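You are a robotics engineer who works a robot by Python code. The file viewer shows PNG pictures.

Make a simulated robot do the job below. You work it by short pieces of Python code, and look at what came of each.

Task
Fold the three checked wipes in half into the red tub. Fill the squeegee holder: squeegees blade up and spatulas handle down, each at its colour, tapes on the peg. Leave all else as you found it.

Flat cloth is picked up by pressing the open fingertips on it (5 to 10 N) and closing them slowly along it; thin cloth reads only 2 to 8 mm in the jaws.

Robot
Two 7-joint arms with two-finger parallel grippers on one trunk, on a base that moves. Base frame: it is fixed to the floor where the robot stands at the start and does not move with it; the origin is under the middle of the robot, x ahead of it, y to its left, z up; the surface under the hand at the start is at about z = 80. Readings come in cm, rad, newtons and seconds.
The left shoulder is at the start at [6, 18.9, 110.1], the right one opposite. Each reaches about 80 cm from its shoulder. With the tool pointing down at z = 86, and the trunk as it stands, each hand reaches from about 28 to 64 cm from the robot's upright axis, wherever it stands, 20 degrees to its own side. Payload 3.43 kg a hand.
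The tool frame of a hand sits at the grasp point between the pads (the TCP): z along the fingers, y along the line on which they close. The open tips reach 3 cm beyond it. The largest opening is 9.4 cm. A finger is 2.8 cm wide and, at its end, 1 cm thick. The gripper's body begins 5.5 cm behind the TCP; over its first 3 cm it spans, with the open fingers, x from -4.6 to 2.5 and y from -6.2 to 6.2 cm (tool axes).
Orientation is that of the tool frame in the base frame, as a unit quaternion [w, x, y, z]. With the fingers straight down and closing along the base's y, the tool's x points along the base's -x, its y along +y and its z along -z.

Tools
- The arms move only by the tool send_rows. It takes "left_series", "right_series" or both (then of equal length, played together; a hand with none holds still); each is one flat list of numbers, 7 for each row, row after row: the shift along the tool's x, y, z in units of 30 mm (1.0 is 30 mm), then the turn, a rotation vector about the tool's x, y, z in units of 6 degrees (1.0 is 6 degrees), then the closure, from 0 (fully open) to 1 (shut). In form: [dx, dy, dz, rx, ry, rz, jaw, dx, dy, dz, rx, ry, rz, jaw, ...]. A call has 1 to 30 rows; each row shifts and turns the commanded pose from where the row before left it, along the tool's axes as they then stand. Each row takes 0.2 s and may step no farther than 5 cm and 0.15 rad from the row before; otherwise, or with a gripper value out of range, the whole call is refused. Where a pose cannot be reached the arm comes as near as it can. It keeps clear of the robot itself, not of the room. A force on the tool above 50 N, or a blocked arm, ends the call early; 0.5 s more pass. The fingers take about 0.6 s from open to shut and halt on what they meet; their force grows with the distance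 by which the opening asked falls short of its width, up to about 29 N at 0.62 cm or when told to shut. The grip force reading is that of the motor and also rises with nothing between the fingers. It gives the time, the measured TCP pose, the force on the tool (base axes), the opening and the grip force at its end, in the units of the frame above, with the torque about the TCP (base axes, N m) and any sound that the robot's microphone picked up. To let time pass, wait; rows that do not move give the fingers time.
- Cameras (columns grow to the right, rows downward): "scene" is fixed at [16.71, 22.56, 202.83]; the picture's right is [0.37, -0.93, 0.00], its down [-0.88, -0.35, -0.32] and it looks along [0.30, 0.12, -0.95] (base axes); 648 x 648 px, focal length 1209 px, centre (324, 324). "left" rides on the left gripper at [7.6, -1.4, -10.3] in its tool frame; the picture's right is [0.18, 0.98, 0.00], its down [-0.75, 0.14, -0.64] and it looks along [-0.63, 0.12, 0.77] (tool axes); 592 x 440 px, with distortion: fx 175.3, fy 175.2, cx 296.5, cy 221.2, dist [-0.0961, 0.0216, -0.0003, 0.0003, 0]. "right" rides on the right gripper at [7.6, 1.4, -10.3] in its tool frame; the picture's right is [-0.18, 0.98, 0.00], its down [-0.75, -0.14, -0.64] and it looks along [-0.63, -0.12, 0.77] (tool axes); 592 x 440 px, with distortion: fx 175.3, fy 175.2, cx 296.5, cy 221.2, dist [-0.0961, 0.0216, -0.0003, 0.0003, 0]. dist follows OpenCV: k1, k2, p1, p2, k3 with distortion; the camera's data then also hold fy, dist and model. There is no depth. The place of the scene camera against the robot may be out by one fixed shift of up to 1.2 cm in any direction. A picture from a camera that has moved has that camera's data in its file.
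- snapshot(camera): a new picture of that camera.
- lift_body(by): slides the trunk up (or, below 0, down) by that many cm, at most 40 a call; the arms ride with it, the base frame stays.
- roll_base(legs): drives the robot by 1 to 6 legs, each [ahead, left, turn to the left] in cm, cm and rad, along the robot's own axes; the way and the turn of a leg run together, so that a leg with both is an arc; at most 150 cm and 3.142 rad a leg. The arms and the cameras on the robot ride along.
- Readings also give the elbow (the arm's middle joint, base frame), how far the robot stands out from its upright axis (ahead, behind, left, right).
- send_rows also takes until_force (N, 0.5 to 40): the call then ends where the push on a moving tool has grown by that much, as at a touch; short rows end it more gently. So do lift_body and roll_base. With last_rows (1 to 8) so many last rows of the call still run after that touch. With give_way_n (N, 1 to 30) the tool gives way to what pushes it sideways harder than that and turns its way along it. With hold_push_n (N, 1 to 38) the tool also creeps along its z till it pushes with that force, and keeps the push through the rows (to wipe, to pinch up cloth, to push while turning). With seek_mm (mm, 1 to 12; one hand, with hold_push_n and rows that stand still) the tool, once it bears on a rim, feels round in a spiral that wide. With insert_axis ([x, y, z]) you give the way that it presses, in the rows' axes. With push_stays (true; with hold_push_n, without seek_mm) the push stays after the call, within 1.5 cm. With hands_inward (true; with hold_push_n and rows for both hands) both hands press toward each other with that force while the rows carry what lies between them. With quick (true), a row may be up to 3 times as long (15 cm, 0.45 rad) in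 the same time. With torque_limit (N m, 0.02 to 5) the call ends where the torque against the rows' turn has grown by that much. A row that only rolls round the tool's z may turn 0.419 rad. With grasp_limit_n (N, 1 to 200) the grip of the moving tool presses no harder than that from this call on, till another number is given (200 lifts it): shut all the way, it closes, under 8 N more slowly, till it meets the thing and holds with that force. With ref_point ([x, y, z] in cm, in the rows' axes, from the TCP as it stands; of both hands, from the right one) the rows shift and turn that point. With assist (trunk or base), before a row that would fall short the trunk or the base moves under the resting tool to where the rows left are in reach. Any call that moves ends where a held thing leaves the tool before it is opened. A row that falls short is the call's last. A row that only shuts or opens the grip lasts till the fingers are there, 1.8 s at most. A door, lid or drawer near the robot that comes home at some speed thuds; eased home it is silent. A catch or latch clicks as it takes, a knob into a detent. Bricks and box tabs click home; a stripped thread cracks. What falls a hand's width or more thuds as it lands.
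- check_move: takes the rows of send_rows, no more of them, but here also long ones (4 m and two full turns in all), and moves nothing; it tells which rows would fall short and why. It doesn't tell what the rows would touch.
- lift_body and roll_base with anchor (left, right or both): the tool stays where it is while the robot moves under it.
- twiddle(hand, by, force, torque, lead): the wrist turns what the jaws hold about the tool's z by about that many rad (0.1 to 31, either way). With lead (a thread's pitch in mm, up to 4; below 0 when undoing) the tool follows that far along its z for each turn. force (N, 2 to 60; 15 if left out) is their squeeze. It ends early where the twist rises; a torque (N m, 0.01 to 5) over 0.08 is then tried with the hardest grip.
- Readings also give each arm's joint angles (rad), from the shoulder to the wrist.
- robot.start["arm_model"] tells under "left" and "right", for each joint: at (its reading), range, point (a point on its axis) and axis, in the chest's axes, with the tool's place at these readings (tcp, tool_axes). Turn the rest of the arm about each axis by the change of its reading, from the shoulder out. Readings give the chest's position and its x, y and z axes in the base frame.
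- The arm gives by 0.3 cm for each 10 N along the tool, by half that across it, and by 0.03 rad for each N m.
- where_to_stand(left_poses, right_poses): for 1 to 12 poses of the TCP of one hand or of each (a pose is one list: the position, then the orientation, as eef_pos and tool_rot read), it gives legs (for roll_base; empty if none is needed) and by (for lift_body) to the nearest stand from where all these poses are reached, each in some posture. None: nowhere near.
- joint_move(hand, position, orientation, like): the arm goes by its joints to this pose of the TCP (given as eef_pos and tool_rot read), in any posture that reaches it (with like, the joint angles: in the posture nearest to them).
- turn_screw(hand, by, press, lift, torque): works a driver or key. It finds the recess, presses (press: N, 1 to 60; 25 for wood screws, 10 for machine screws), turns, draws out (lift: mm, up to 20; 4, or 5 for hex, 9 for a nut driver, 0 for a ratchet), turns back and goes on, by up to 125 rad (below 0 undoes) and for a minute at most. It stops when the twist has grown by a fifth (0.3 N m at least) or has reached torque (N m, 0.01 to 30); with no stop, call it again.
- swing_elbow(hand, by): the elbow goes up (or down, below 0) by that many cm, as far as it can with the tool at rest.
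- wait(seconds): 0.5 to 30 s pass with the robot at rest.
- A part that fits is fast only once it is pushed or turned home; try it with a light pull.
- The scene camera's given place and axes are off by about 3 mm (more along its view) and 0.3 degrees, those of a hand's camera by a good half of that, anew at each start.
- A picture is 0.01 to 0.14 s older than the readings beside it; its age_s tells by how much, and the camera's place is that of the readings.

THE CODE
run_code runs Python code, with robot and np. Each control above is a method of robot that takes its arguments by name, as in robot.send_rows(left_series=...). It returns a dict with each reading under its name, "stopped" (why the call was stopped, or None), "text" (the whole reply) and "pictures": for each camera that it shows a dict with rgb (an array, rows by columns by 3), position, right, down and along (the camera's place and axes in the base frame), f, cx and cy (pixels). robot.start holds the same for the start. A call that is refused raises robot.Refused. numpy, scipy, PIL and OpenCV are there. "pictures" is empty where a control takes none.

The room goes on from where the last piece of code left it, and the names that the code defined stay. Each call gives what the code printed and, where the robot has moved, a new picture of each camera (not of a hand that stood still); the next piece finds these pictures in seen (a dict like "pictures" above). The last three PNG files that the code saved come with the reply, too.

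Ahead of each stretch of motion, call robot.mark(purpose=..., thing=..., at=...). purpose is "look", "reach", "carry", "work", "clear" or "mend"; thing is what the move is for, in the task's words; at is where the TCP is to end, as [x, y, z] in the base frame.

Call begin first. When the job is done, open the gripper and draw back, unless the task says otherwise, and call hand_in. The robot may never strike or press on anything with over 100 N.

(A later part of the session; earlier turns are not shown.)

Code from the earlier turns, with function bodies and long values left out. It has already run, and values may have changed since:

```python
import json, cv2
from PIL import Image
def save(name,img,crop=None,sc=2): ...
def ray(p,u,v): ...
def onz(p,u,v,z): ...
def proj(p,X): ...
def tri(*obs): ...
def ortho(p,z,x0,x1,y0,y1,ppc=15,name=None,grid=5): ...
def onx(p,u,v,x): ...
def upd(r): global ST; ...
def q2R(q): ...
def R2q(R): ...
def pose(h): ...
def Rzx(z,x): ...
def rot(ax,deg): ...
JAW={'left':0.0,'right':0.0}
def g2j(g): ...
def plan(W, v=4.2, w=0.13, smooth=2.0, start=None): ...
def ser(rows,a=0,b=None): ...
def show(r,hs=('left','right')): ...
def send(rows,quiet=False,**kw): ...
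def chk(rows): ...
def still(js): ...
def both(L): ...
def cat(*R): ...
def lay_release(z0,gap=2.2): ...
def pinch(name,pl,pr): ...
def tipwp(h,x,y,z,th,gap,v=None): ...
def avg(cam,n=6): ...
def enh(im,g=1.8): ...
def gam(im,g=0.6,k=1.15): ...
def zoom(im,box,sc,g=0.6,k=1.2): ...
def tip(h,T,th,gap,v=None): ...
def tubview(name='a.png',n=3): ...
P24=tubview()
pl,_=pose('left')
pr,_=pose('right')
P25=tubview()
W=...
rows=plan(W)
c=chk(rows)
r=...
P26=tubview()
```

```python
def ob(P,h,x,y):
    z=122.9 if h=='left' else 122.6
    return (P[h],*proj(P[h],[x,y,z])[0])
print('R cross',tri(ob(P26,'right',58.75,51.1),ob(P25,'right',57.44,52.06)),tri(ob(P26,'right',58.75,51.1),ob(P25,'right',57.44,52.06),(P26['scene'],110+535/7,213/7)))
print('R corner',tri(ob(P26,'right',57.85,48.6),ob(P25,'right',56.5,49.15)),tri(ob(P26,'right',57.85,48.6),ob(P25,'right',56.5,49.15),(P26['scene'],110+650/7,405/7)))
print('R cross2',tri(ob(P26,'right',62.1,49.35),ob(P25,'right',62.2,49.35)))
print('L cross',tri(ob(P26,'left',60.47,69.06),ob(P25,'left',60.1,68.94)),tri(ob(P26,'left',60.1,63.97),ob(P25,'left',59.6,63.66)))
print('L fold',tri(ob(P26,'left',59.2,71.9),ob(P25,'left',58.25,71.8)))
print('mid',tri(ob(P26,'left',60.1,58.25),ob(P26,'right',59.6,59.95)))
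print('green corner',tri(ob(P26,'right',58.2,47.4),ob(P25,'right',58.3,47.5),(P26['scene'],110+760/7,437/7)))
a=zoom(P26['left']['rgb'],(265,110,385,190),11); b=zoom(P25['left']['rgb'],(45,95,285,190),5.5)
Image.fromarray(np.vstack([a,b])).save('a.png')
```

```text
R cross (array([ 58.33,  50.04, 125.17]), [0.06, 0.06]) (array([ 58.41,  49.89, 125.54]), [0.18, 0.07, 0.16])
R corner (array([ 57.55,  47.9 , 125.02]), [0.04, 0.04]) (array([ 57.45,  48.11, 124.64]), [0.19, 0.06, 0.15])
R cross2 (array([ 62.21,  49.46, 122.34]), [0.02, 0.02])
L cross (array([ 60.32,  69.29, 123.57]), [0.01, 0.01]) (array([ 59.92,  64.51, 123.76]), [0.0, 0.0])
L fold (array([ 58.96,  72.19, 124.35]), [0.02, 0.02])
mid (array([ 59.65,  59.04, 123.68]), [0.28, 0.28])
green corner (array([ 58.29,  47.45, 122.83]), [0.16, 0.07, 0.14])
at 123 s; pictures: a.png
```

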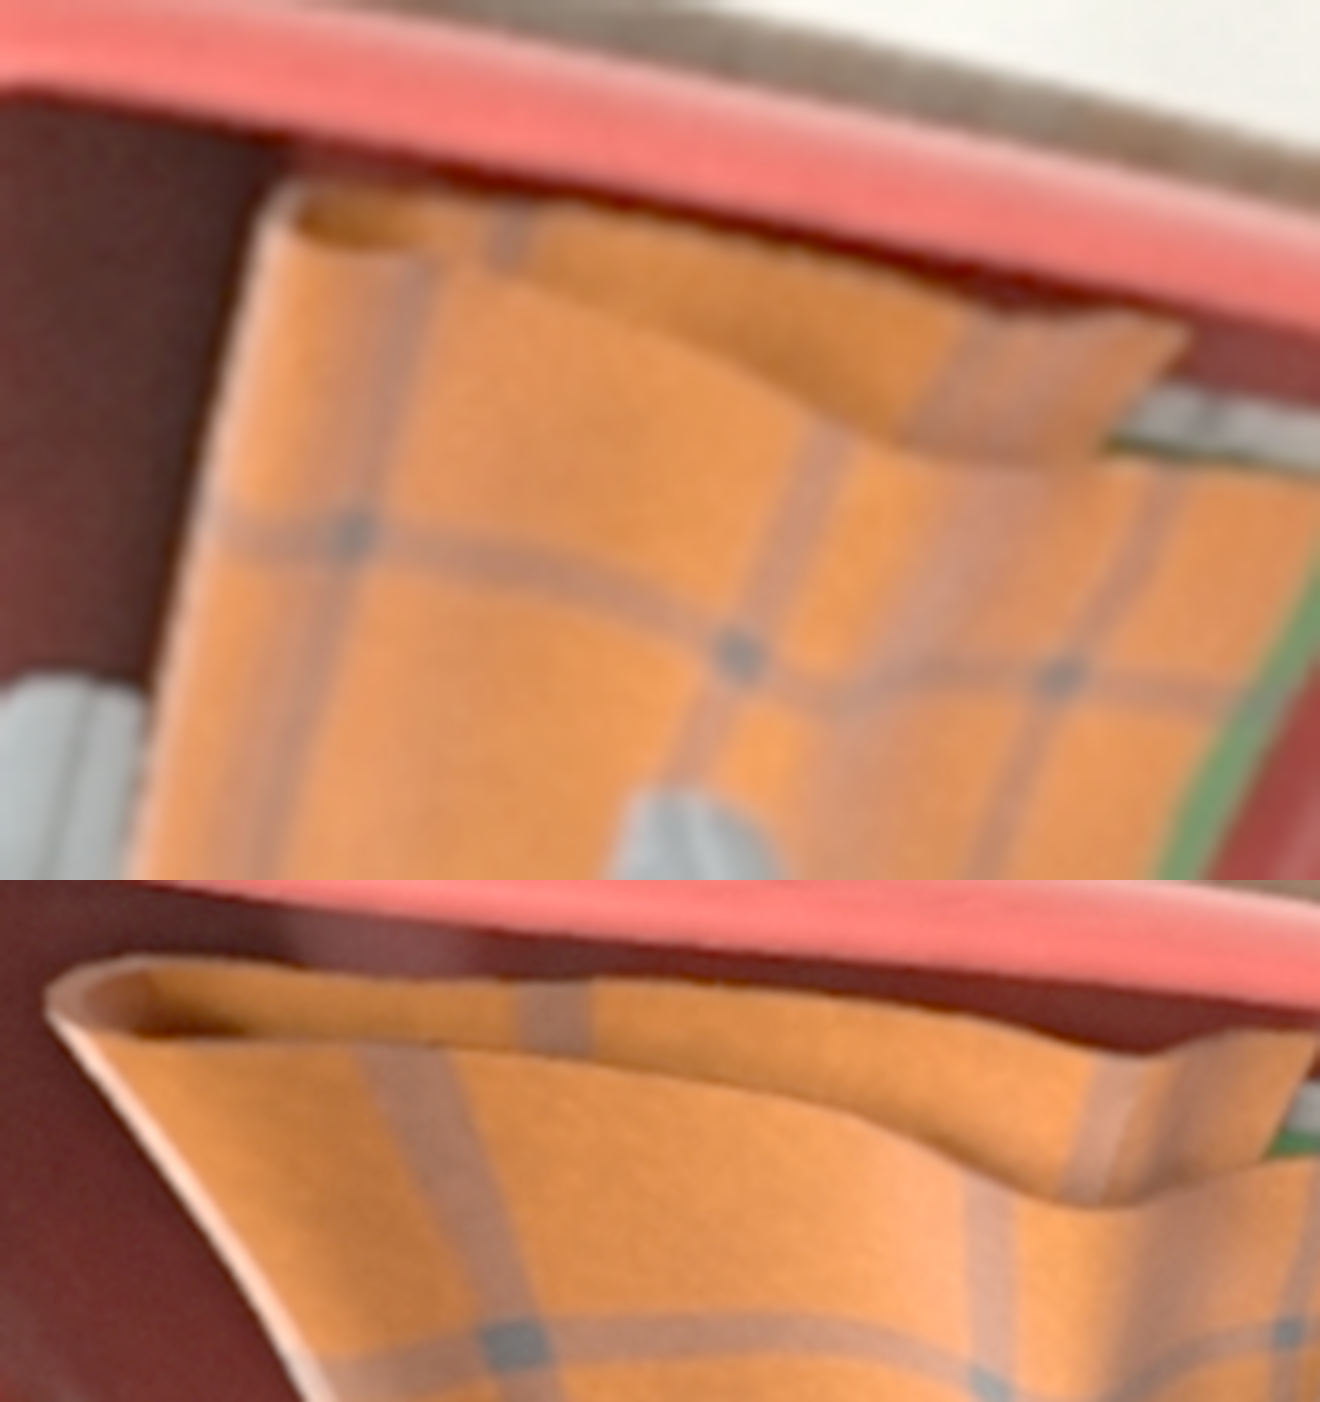

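```python
W={'left':[tip('left',[59.0,68.6,127],7,2.6,1.5),tip('left',[59.0,68.6,123.45],6,2.6,1.0)],
   'right':[tip('right',[58.85,50.4,127],7,2.4,1.5),tip('right',[58.85,50.4,123.9],6,2.4,1.0)]}
rows=plan(W,smooth=1); c=chk(rows)
if 'every row is in reach' in c['text']: r=send(rows,until_force=6)
P27=tubview()
a=zoom(P27['left']['rgb'],(230,120,370,230),5); b=zoom(P27['right']['rgb'],(225,120,365,230),5)
Image.fromarray(np.hstack([a,b])).save('b.png')
```

```text
rows 6 every row is in reach
t 126.1 stopped: None | base [0.12, 55.44, -0.014] chest z 141.44
  left [58.72, 68.58, 126.44] z [ 0.1  -0.   -0.99] y [0.99 0.01 0.1 ] F [0.5, -0.1, -0.4] gap 2.61 gf 0.0 elbow [32.08, 71.3, 159.3] q [-0.099, 0.737, 0.236, 1.194, -0.012, 0.871, -1.445]
  right [58.52, 50.38, 126.83] z [ 0.11  0.   -0.99] y [-0.99  0.   -0.11] F [-0.6, 0.3, 0.3] gap 2.46 gf 0.1 elbow [31.82, 43.58, 158.21] q [-0.283, 0.817, 0.169, 1.119, -0.033, 0.929, -1.279]
  > left joints allow a turn about the tool's z of: [1.571, -4.363]
  > right joints allow a turn about the tool's z of: [4.189, -1.745]
at 126 s; pictures: scene, right, left, a.png, b.png
```

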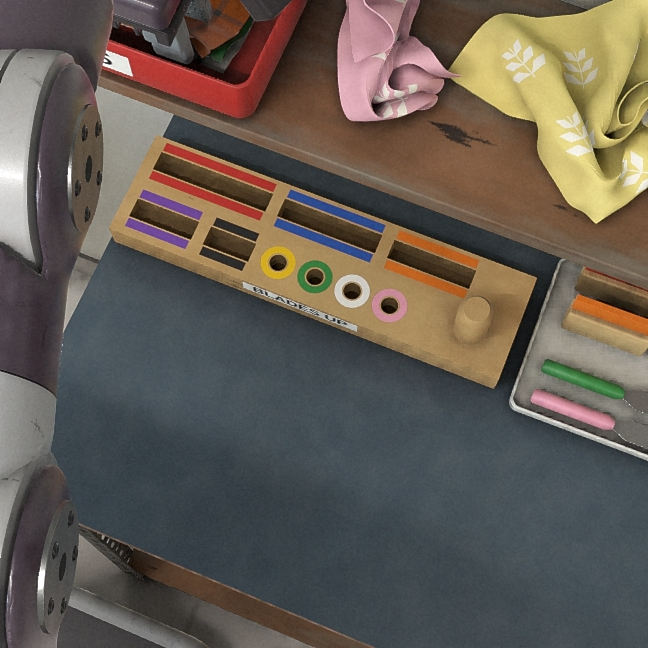

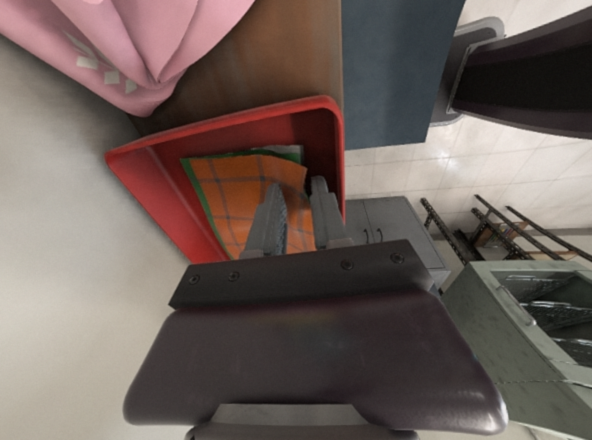

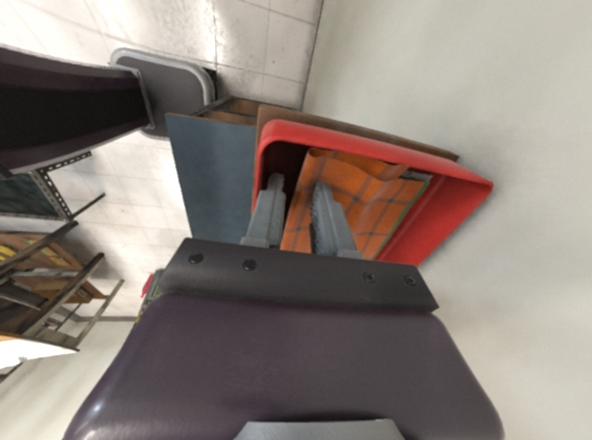

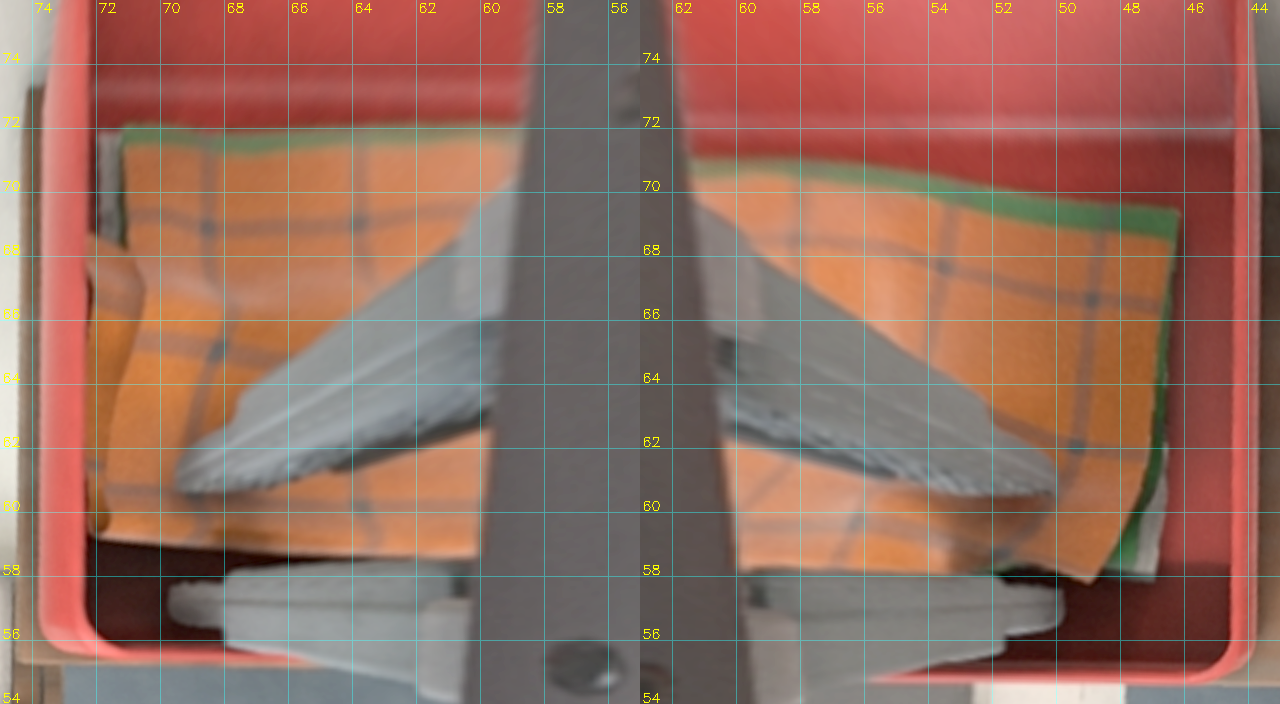

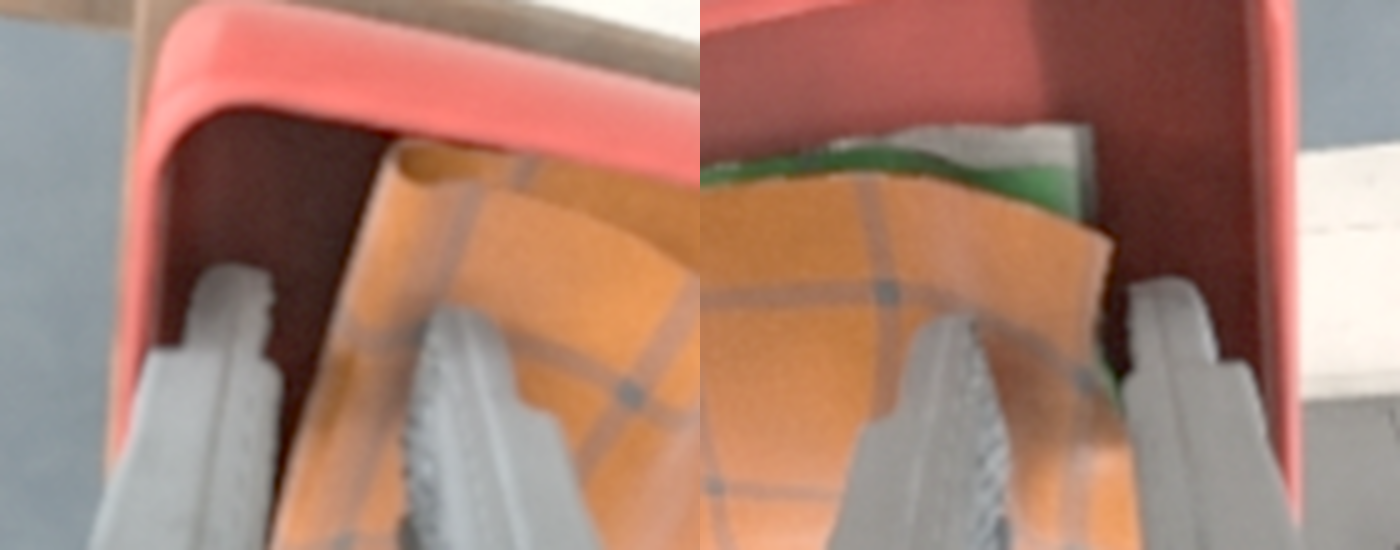

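```python
def close_shift(d,n=6,end=1.0):
    rows={}
    for h,dv in d.items():
        p,R=pose(h); st=R.inv().apply(np.array(dv,float))/3/n
        rows[h]=np.array([list(st)+[0,0,0,j] for j in np.linspace(JAW[h],end,n+1)[1:]]+[[0,0,0,0,0,0,end]]*2)
    return rows
r=send(close_shift({'left':[1.0,0,0],'right':[0.2,0,0]}))
if min(r['left_finger_gap'],r['right_finger_gap'])>0.12:
    W={'left':[tip('left',[61.2,68.6,128],10,0,1.3)],'right':[tip('right',[60.3,50.0,128],10,0,1.3)]}
    r=send(plan(W,smooth=1.5))
P28=tubview()
```

```text
t 127.8 stopped: None | base [0.11, 55.44, -0.014] chest z 141.44
  left [59.76, 68.57, 126.4] z [ 0.1   0.   -0.99] y [0.99 0.01 0.1 ] F [0.1, -0.3, -0.2] gap 0.22 gf 5.9 elbow [32.71, 71.18, 158.51] q [-0.099, 0.78, 0.213, 1.143, -0.016, 0.899, -1.445]
  right [58.77, 50.4, 126.87] z [ 0.1   0.   -0.99] y [-0.99  0.   -0.1 ] F [0.0, 0.0, 0.7] gap 0.24 gf 28.6 elbow [31.98, 43.6, 158.0] q [-0.281, 0.831, 0.162, 1.103, -0.031, 0.942, -1.281]
  > left joints allow a turn about the tool's z of: [1.571, -4.363]
  > right joints allow a turn about the tool's z of: [4.189, -1.745]
t 129.5 stopped: None | base [0.11, 55.44, -0.014] chest z 141.44
  left [60.65, 68.55, 130.93] z [ 0.17  0.   -0.98] y [ 0.98 -0.    0.17] F [0.1, -1.1, -0.6] gap 0.22 gf 6.4 elbow [31.31, 71.41, 160.7] q [-0.101, 0.71, 0.188, 1.15, -0.026, 0.918, -1.447]
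  right [59.74, 50.01, 130.99] z [ 0.18 -0.   -0.98] y [-0.98 -0.   -0.18] F [0.0, 0.9, 0.6] gap 0.24 gf 28.7 elbow [30.8, 43.2, 160.02] q [-0.279, 0.763, 0.143, 1.115, -0.063, 0.946, -1.272]
  > left joints allow a turn about the tool's z of: [1.571, -4.363]
  > right joints allow a turn about the tool's z of: [4.189, -1.745]
at 129 s; pictures: scene, right, left, a.png
```

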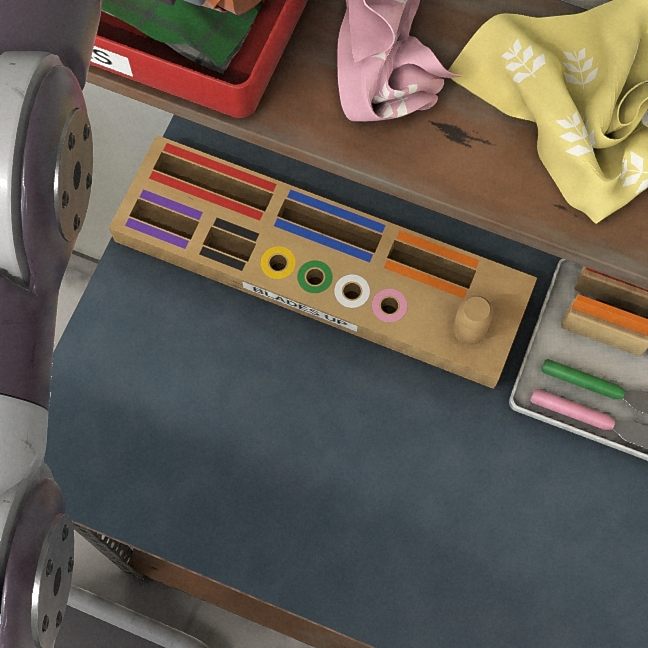

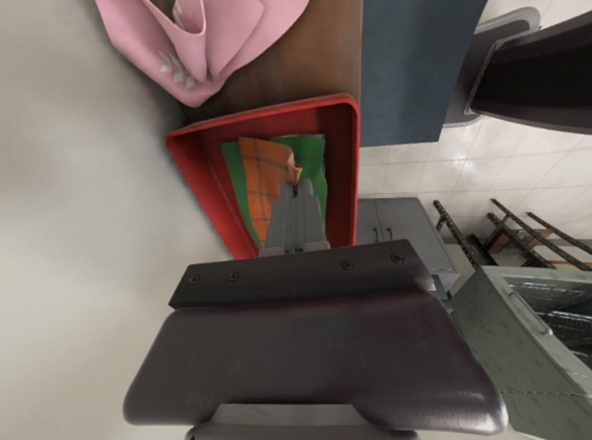

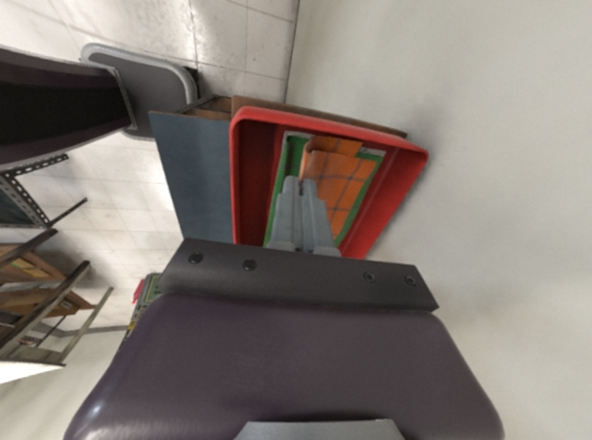

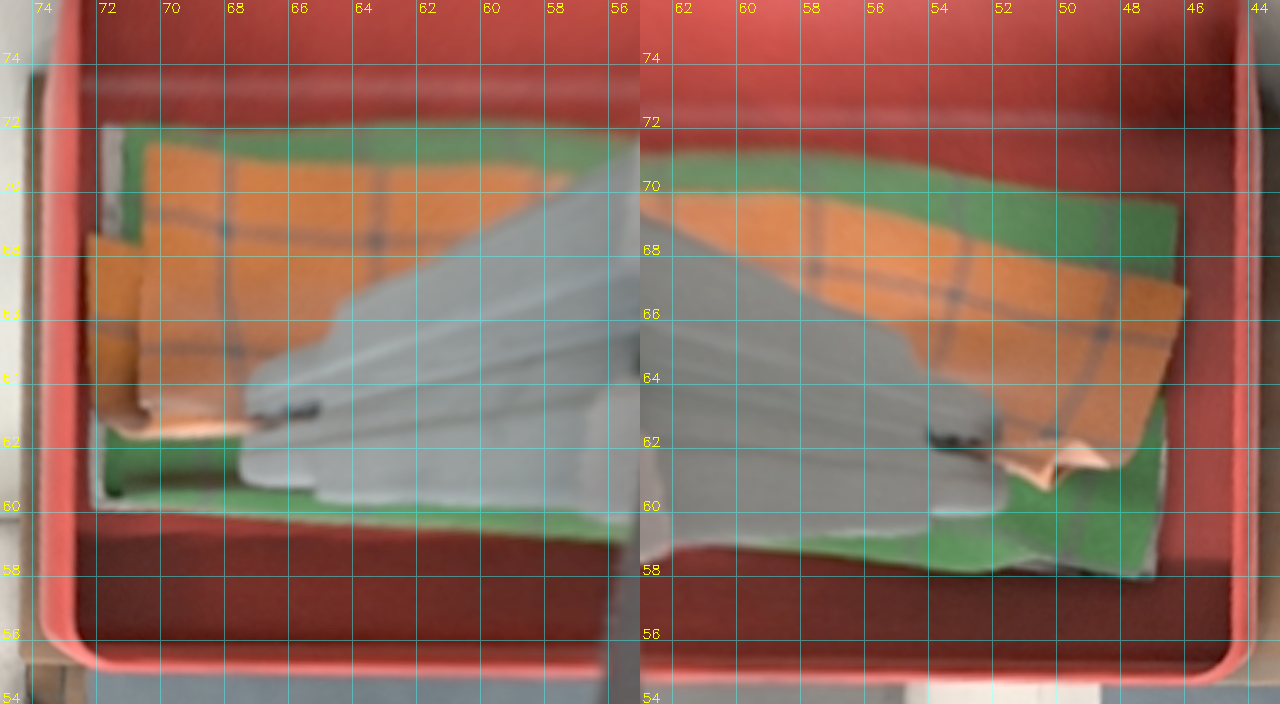

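```python
robot.mark(purpose='mend',thing='orange checked wipe',at=[44,59.3,84])
W={'left':[tip('left',[65,68.5,133.5],19,0,1.8),tip('left',[63,68.5,139.8],25,0,2.2),tip('left',[57,68.5,140.3],21,0,2.5)],
   'right':[tip('right',[64.2,50.1,133.3],19,0,1.8),tip('right',[62.4,50.1,139.5],25,0,2.2),tip('right',[56.4,50.1,140],21,0,2.5)]}
rows=plan(W,smooth=2); c=chk(rows)
if 'every row is in reach' in c['text']: r=send(rows)
P29=tubview(n=5); P29['scene']=avg('scene',5)
a=zoom(P29['left']['rgb'],(230,100,370,230),5,0.8); b=zoom(P29['right']['rgb'],(225,100,365,230),5,0.8)
Image.fromarray(np.hstack([a,b])).save('b.png')
Image.fromarray(zoom(P29['scene']['rgb'],(150,0,290,100),9)).save('c.png')
```

```text
rows 11 every row is in reach
t 132.1 stopped: None | base [0.12, 55.44, -0.014] chest z 141.42
  left [56.02, 68.54, 143.06] z [ 0.35  0.   -0.94] y [ 0.94 -0.    0.35] F [0.5, -1.0, -0.7] gap 0.22 gf 5.5 elbow [22.09, 72.01, 168.69] q [-0.122, 0.314, 0.204, 1.414, -0.065, 0.848, -1.405]
  right [55.35, 50.06, 142.77] z [ 0.35  0.   -0.94] y [-0.94  0.   -0.35] F [0.3, 0.4, 1.4] gap 0.24 gf 29.3 elbow [22.39, 41.7, 167.93] q [-0.328, 0.387, 0.161, 1.365, -0.145, 0.885, -1.178]
  > left joints allow a turn about the tool's z of: [1.571, -4.363]
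  > right joints allow a turn about the tool's z of: [4.189, -1.745]
at 134 s; pictures: scene, right, left, a.png, b.png, c.png
```

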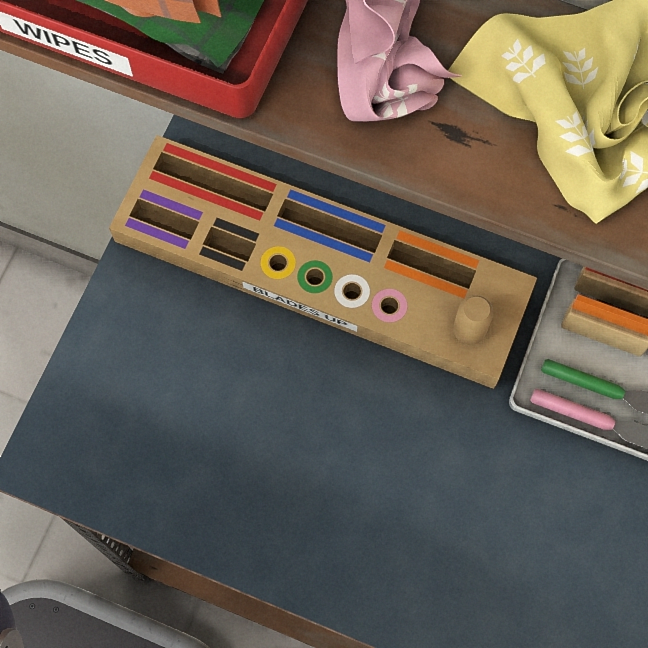

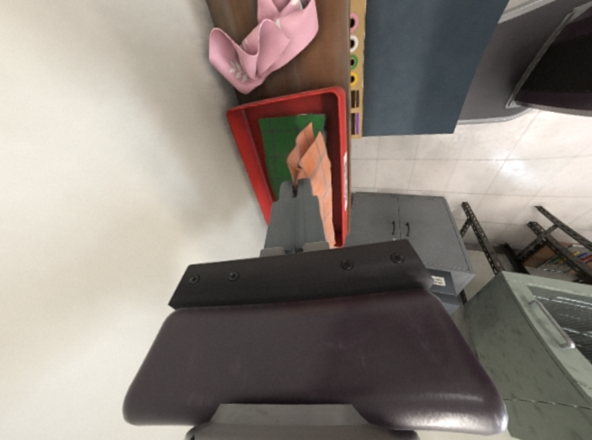

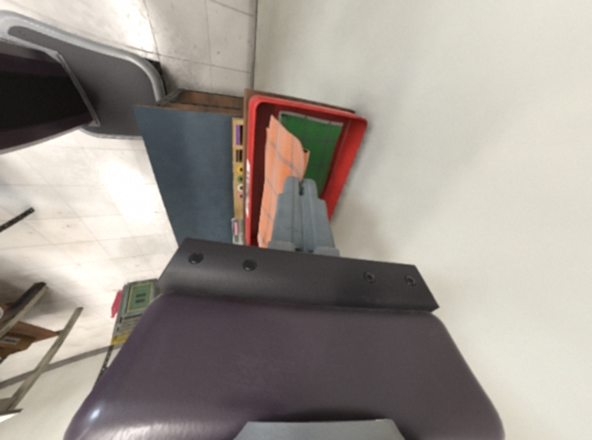

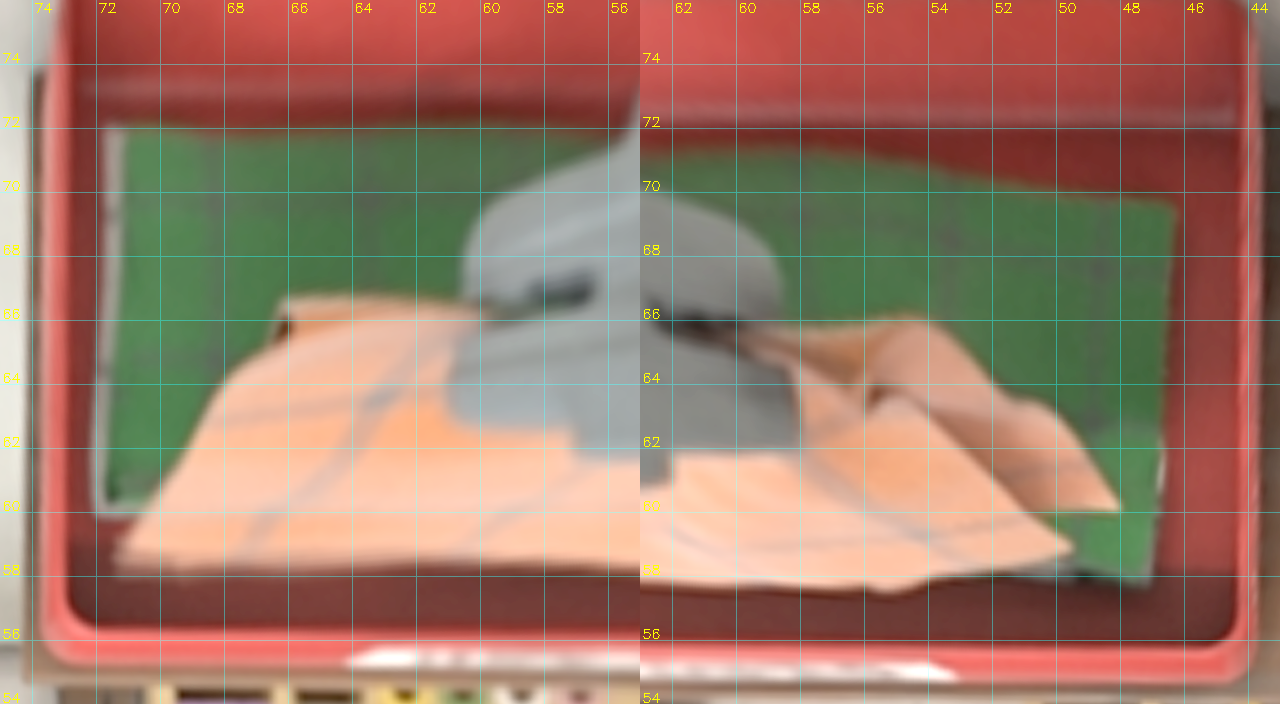

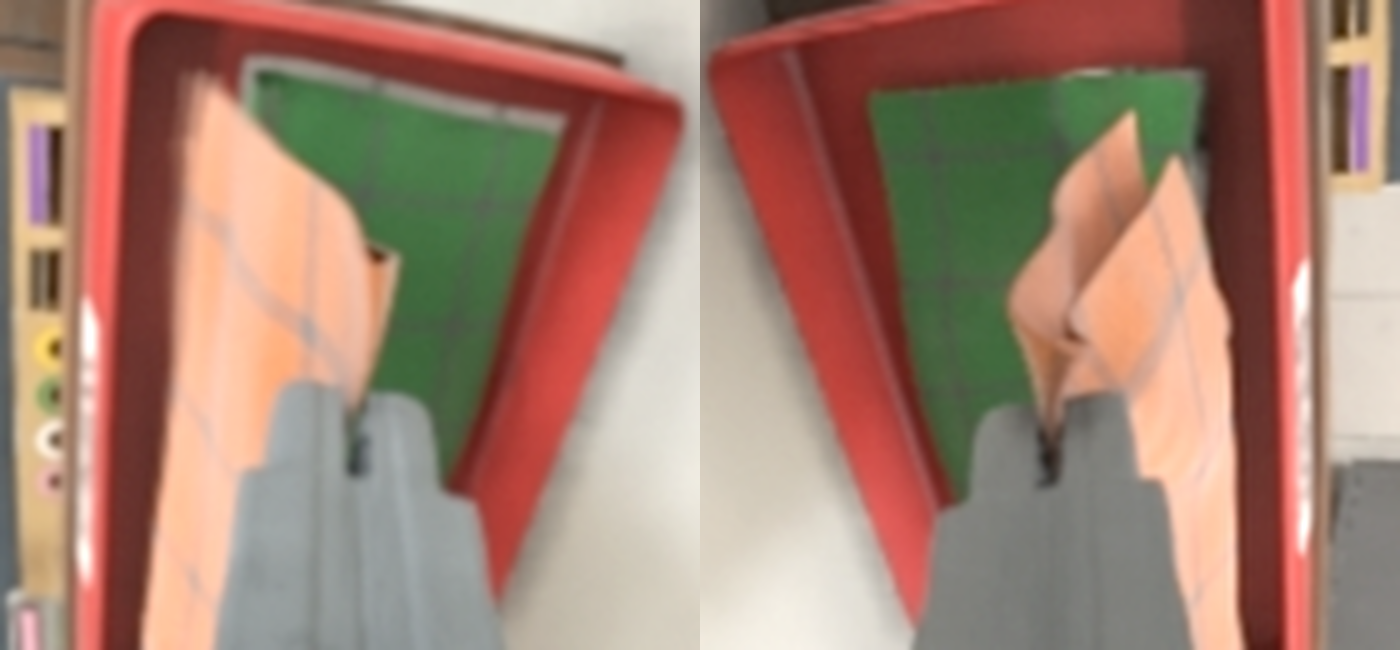

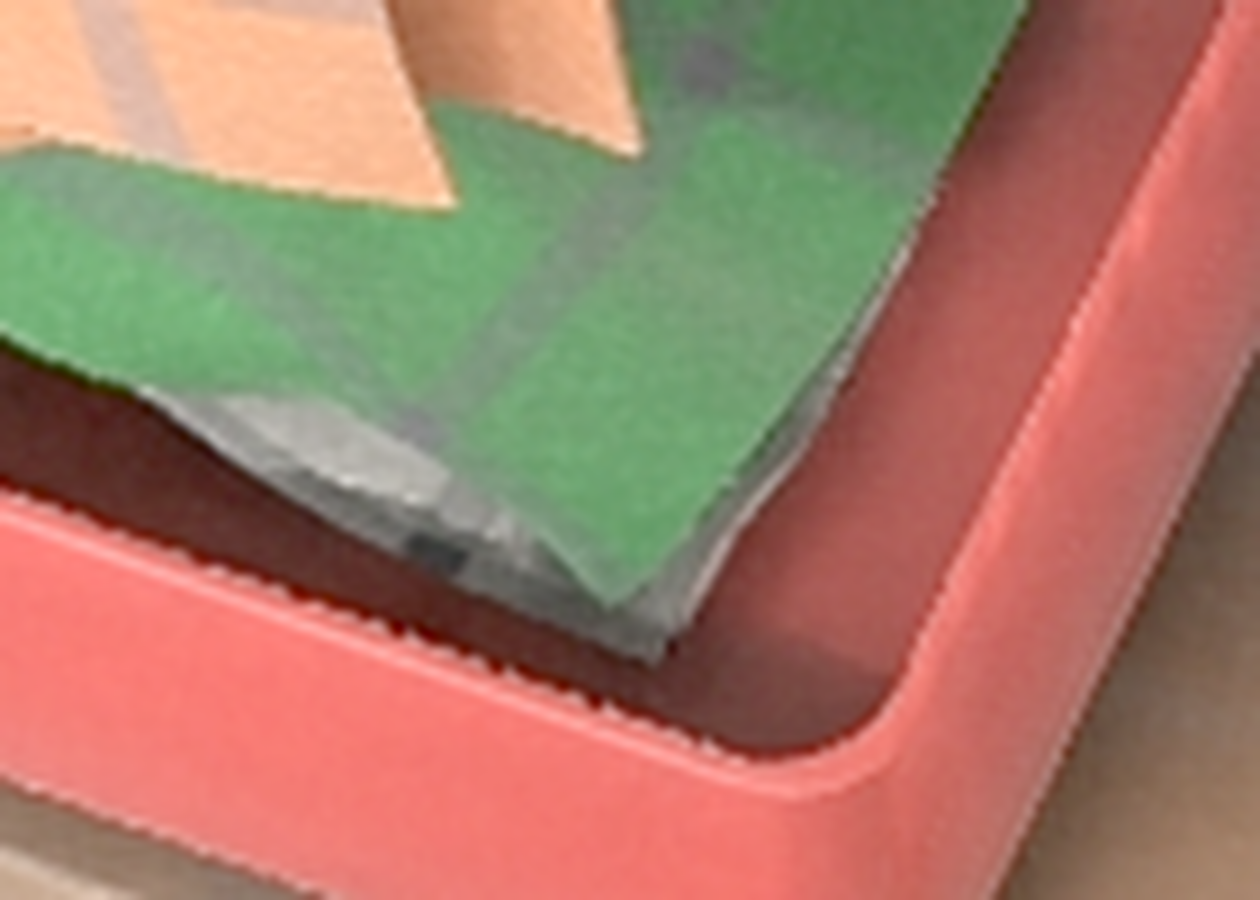

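```python
W={'left':[tip('left',[51.6,68.4,139.8],17,0,2.2)],'right':[tip('right',[51,50.1,139.5],17,0,2.2)]}
r=send(plan(W,smooth=2))
robot.wait(seconds=1.0)
P30={c:avg(c,6) for c in('left','right','scene')}
a=ortho(P30['left'],122.6,54,76,43,75,36,None,grid=None);b=ortho(P30['right'],122.3,54,76,43,75,36,None,grid=None)
Image.fromarray(gam(np.vstack([a,b]),0.7)).save('a.png')
Image.fromarray(zoom(P30['scene']['rgb'],(110,0,290,100),7)).save('c.png')
a=zoom(P30['left']['rgb'],(230,100,370,230),5,0.8); b=zoom(P30['right']['rgb'],(225,100,365,230),5,0.8)
Image.fromarray(np.hstack([a,b])).save('b.png')
```

```text
t 135.0 stopped: None | base [0.12, 55.44, -0.014] chest z 141.42
  left [50.63, 68.38, 142.62] z [ 0.3  -0.   -0.95] y [ 0.95 -0.    0.3 ] F [0.1, -0.4, -0.8] gap 0.22 gf 6.2 elbow [18.49, 72.32, 170.29] q [-0.141, 0.166, 0.246, 1.585, -0.058, 0.846, -1.389]
  right [50.09, 50.03, 142.36] z [ 0.29  0.   -0.96] y [-0.96 -0.   -0.29] F [-0.2, 0.2, 0.8] gap 0.24 gf 28.9 elbow [19.2, 41.11, 169.61] q [-0.354, 0.248, 0.204, 1.529, -0.122, 0.885, -1.164]
  > left joints allow a turn about the tool's z of: [1.571, -4.363]
  > right joints allow a turn about the tool's z of: [4.189, -1.745]
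at 136 s; pictures: scene, right, left, a.png, c.png, b.png
```

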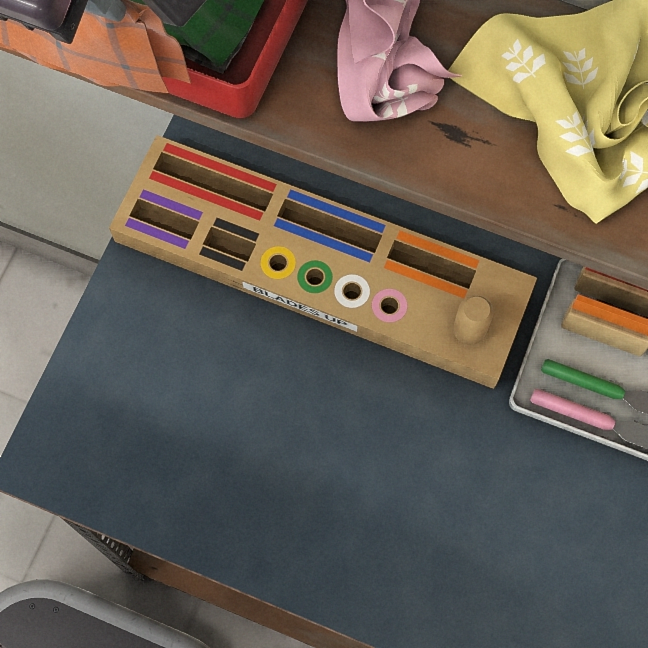

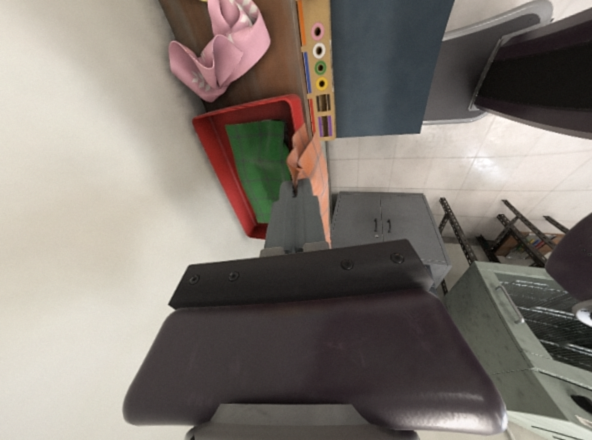

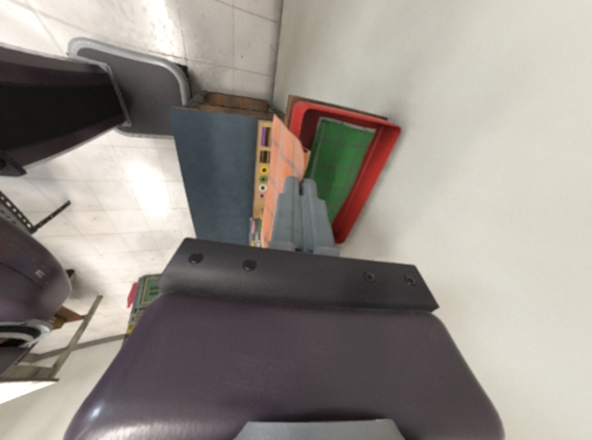

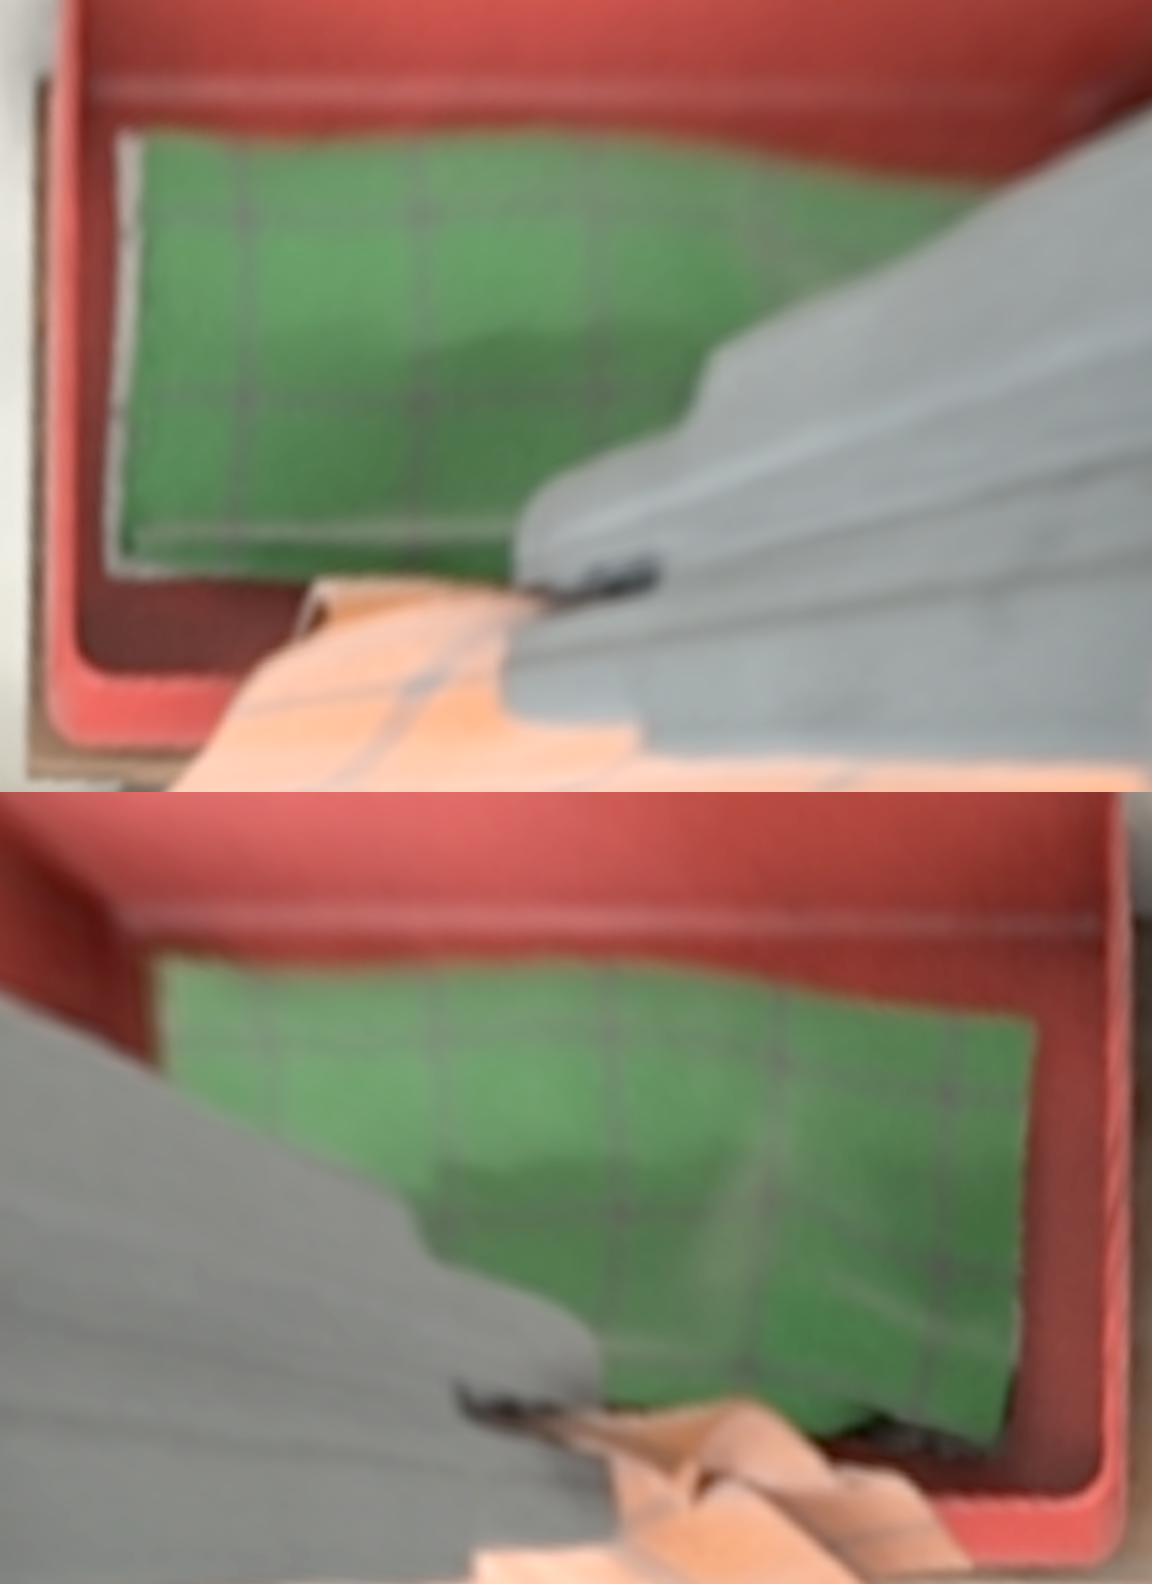

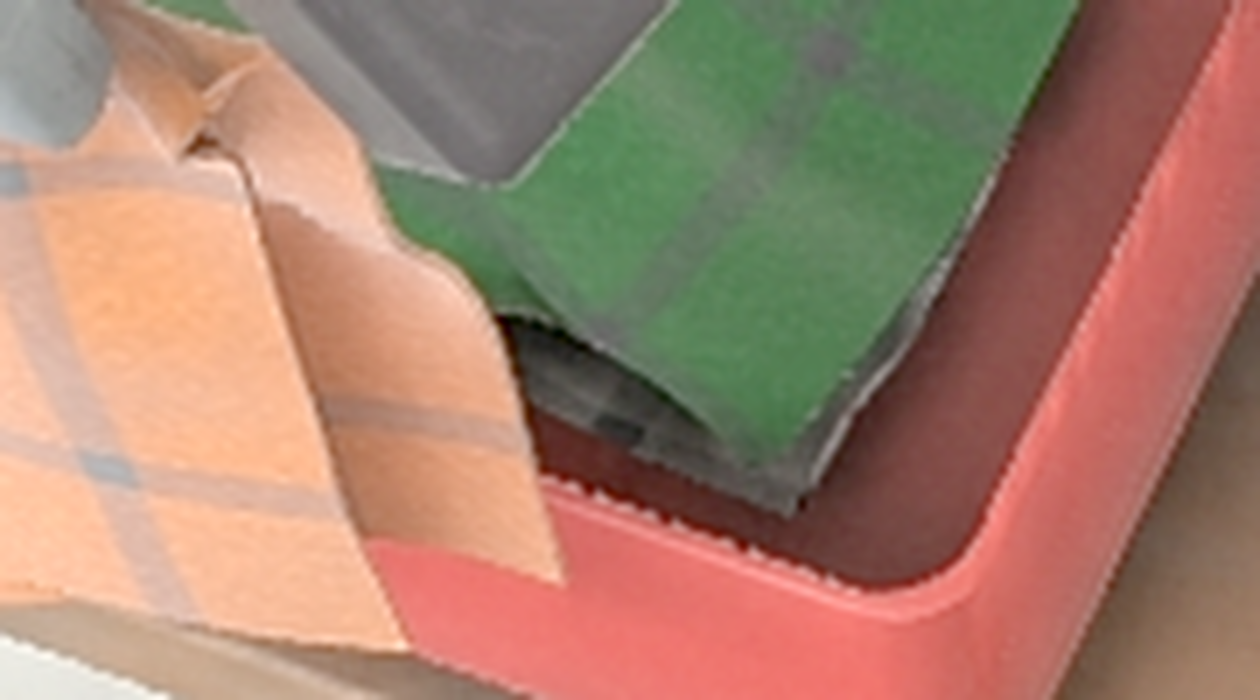

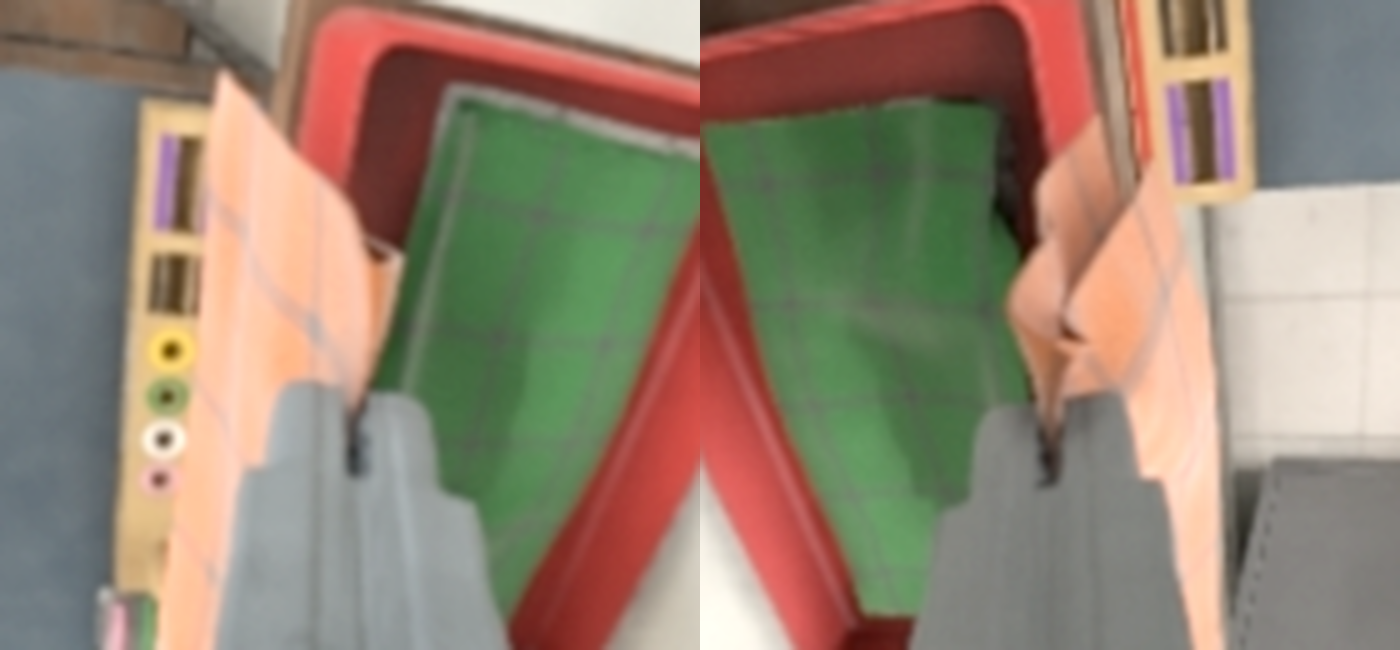

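```python
S=P29['scene']['rgb'].astype(float)
for v in (40,44,48,52,56,60):
    u0=int(244-(v-40)*0.72)-4
    print(v,u0,' '.join('%d/%d/%d'%tuple(S[v,u]) for u in range(u0,u0+12)))
a=cv2.resize(gam(P29['scene']['rgb'][20:80,200:260],0.5,1.3),None,fx=12,fy=12,interpolation=cv2.INTER_NEAREST)
b=cv2.resize(gam(P30['scene']['rgb'][20:80,200:260],0.5,1.5),None,fx=12,fy=12,interpolation=cv2.INTER_NEAREST)
Image.fromarray(np.hstack([a,b])).save('a.png')
```

```text
40 240 62/83/58 40/52/34 57/61/50 69/65/58 62/46/41 51/19/15 69/24/20 77/27/23 79/26/22 83/26/23 87/28/25 90/29/26
44 237 56/79/54 37/49/33 47/52/42 58/58/50 68/60/54 56/36/31 57/24/20 64/23/20 68/22/19 72/23/20 78/25/23 82/28/25
48 234 59/85/57 21/36/17 41/48/36 42/44/36 47/42/37 62/49/45 55/29/25 60/23/21 63/20/17 69/24/21 68/22/19 74/26/23
52 231 46/73/45 34/50/31 39/48/35 41/43/35 49/45/39 84/73/69 69/47/43 50/18/15 58/19/16 64/21/17 68/22/18 73/25/21
56 228 38/63/35 42/55/38 52/57/47 52/51/43 67/59/52 94/80/74 50/26/22 47/16/13 56/19/15 60/19/16 64/21/18 69/22/19
60 225 54/73/51 50/59/46 51/54/46 50/48/43 70/61/57 104/87/84 62/35/32 48/14/11 53/15/12 57/18/14 61/19/16 65/20/18
at 136 s; pictures: a.png
```

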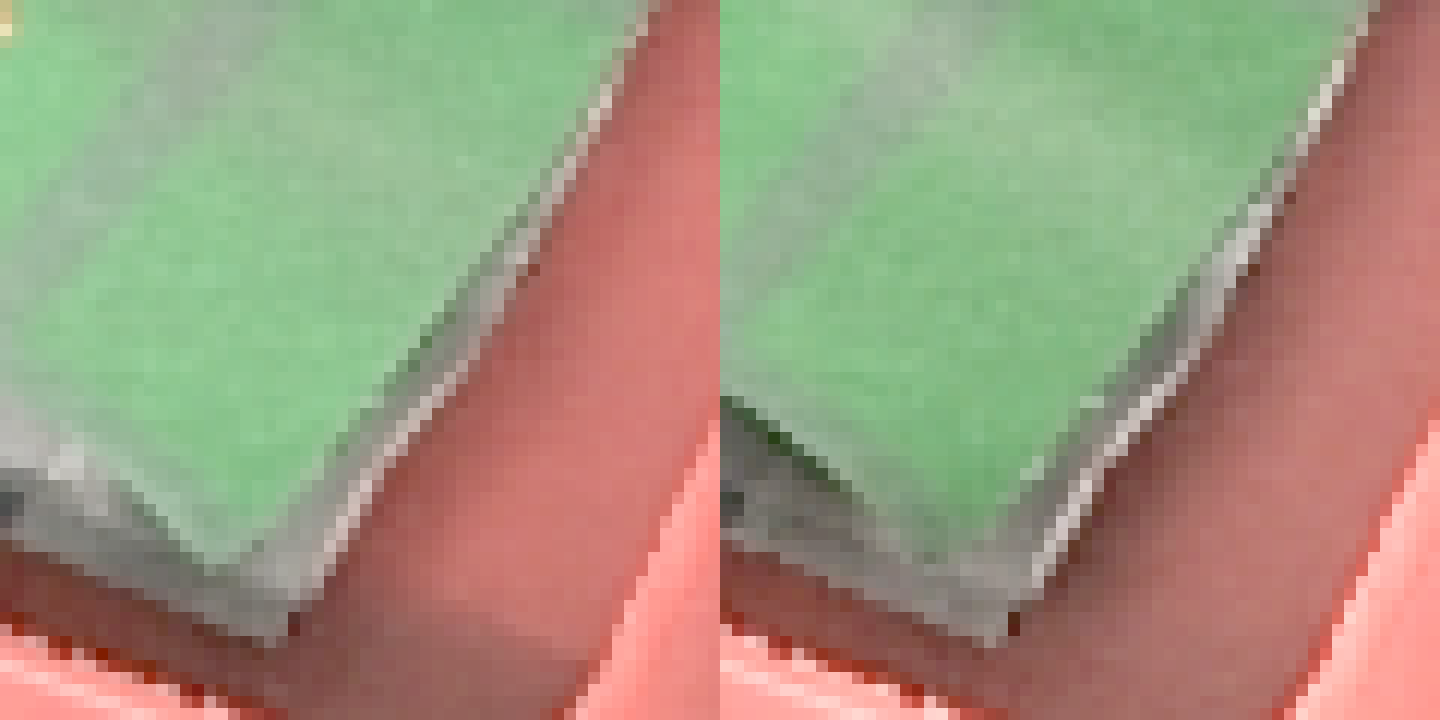

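```python
robot.mark(purpose='mend',thing='orange checked wipe',at=[42,56.5,84.3])
W={'left':[tip('left',[43.6,65,134],12,0,3.5),tip('left',[33,56.5,104],12,0,4.5),tip('left',[31.6,56.5,95.0],12,0,2.5)],
   'right':[tip('right',[43,46.7,133.7],12,0,3.5),tip('right',[32.4,38.2,103.7],12,0,4.5),tip('right',[31,38.2,94.7],12,0,2.5)]}
rows=plan(W,smooth=2.5); c=chk(rows)
if 'every row is in reach' in c['text']: r=send(rows)
robot.wait(seconds=0.8)
P31={c:avg(c,3) for c in('left','right','scene')}
a=zoom(P31['left']['rgb'],(230,100,370,260),5,0.8); b=zoom(P31['right']['rgb'],(225,100,365,260),5,0.8)
Image.fromarray(np.hstack([a,b])).save('b.png')
```

```text
rows 17 right hand would fall short: row 12, 15 (row 12: joint 3 at its end (1 is at the shoulder); short by 2.9 cm and 0.0 rad; another posture of the arm reaches the last pose; with assist the robot looks for a place from which the rows are in reach)
at 137 s; pictures: scene, b.png
```

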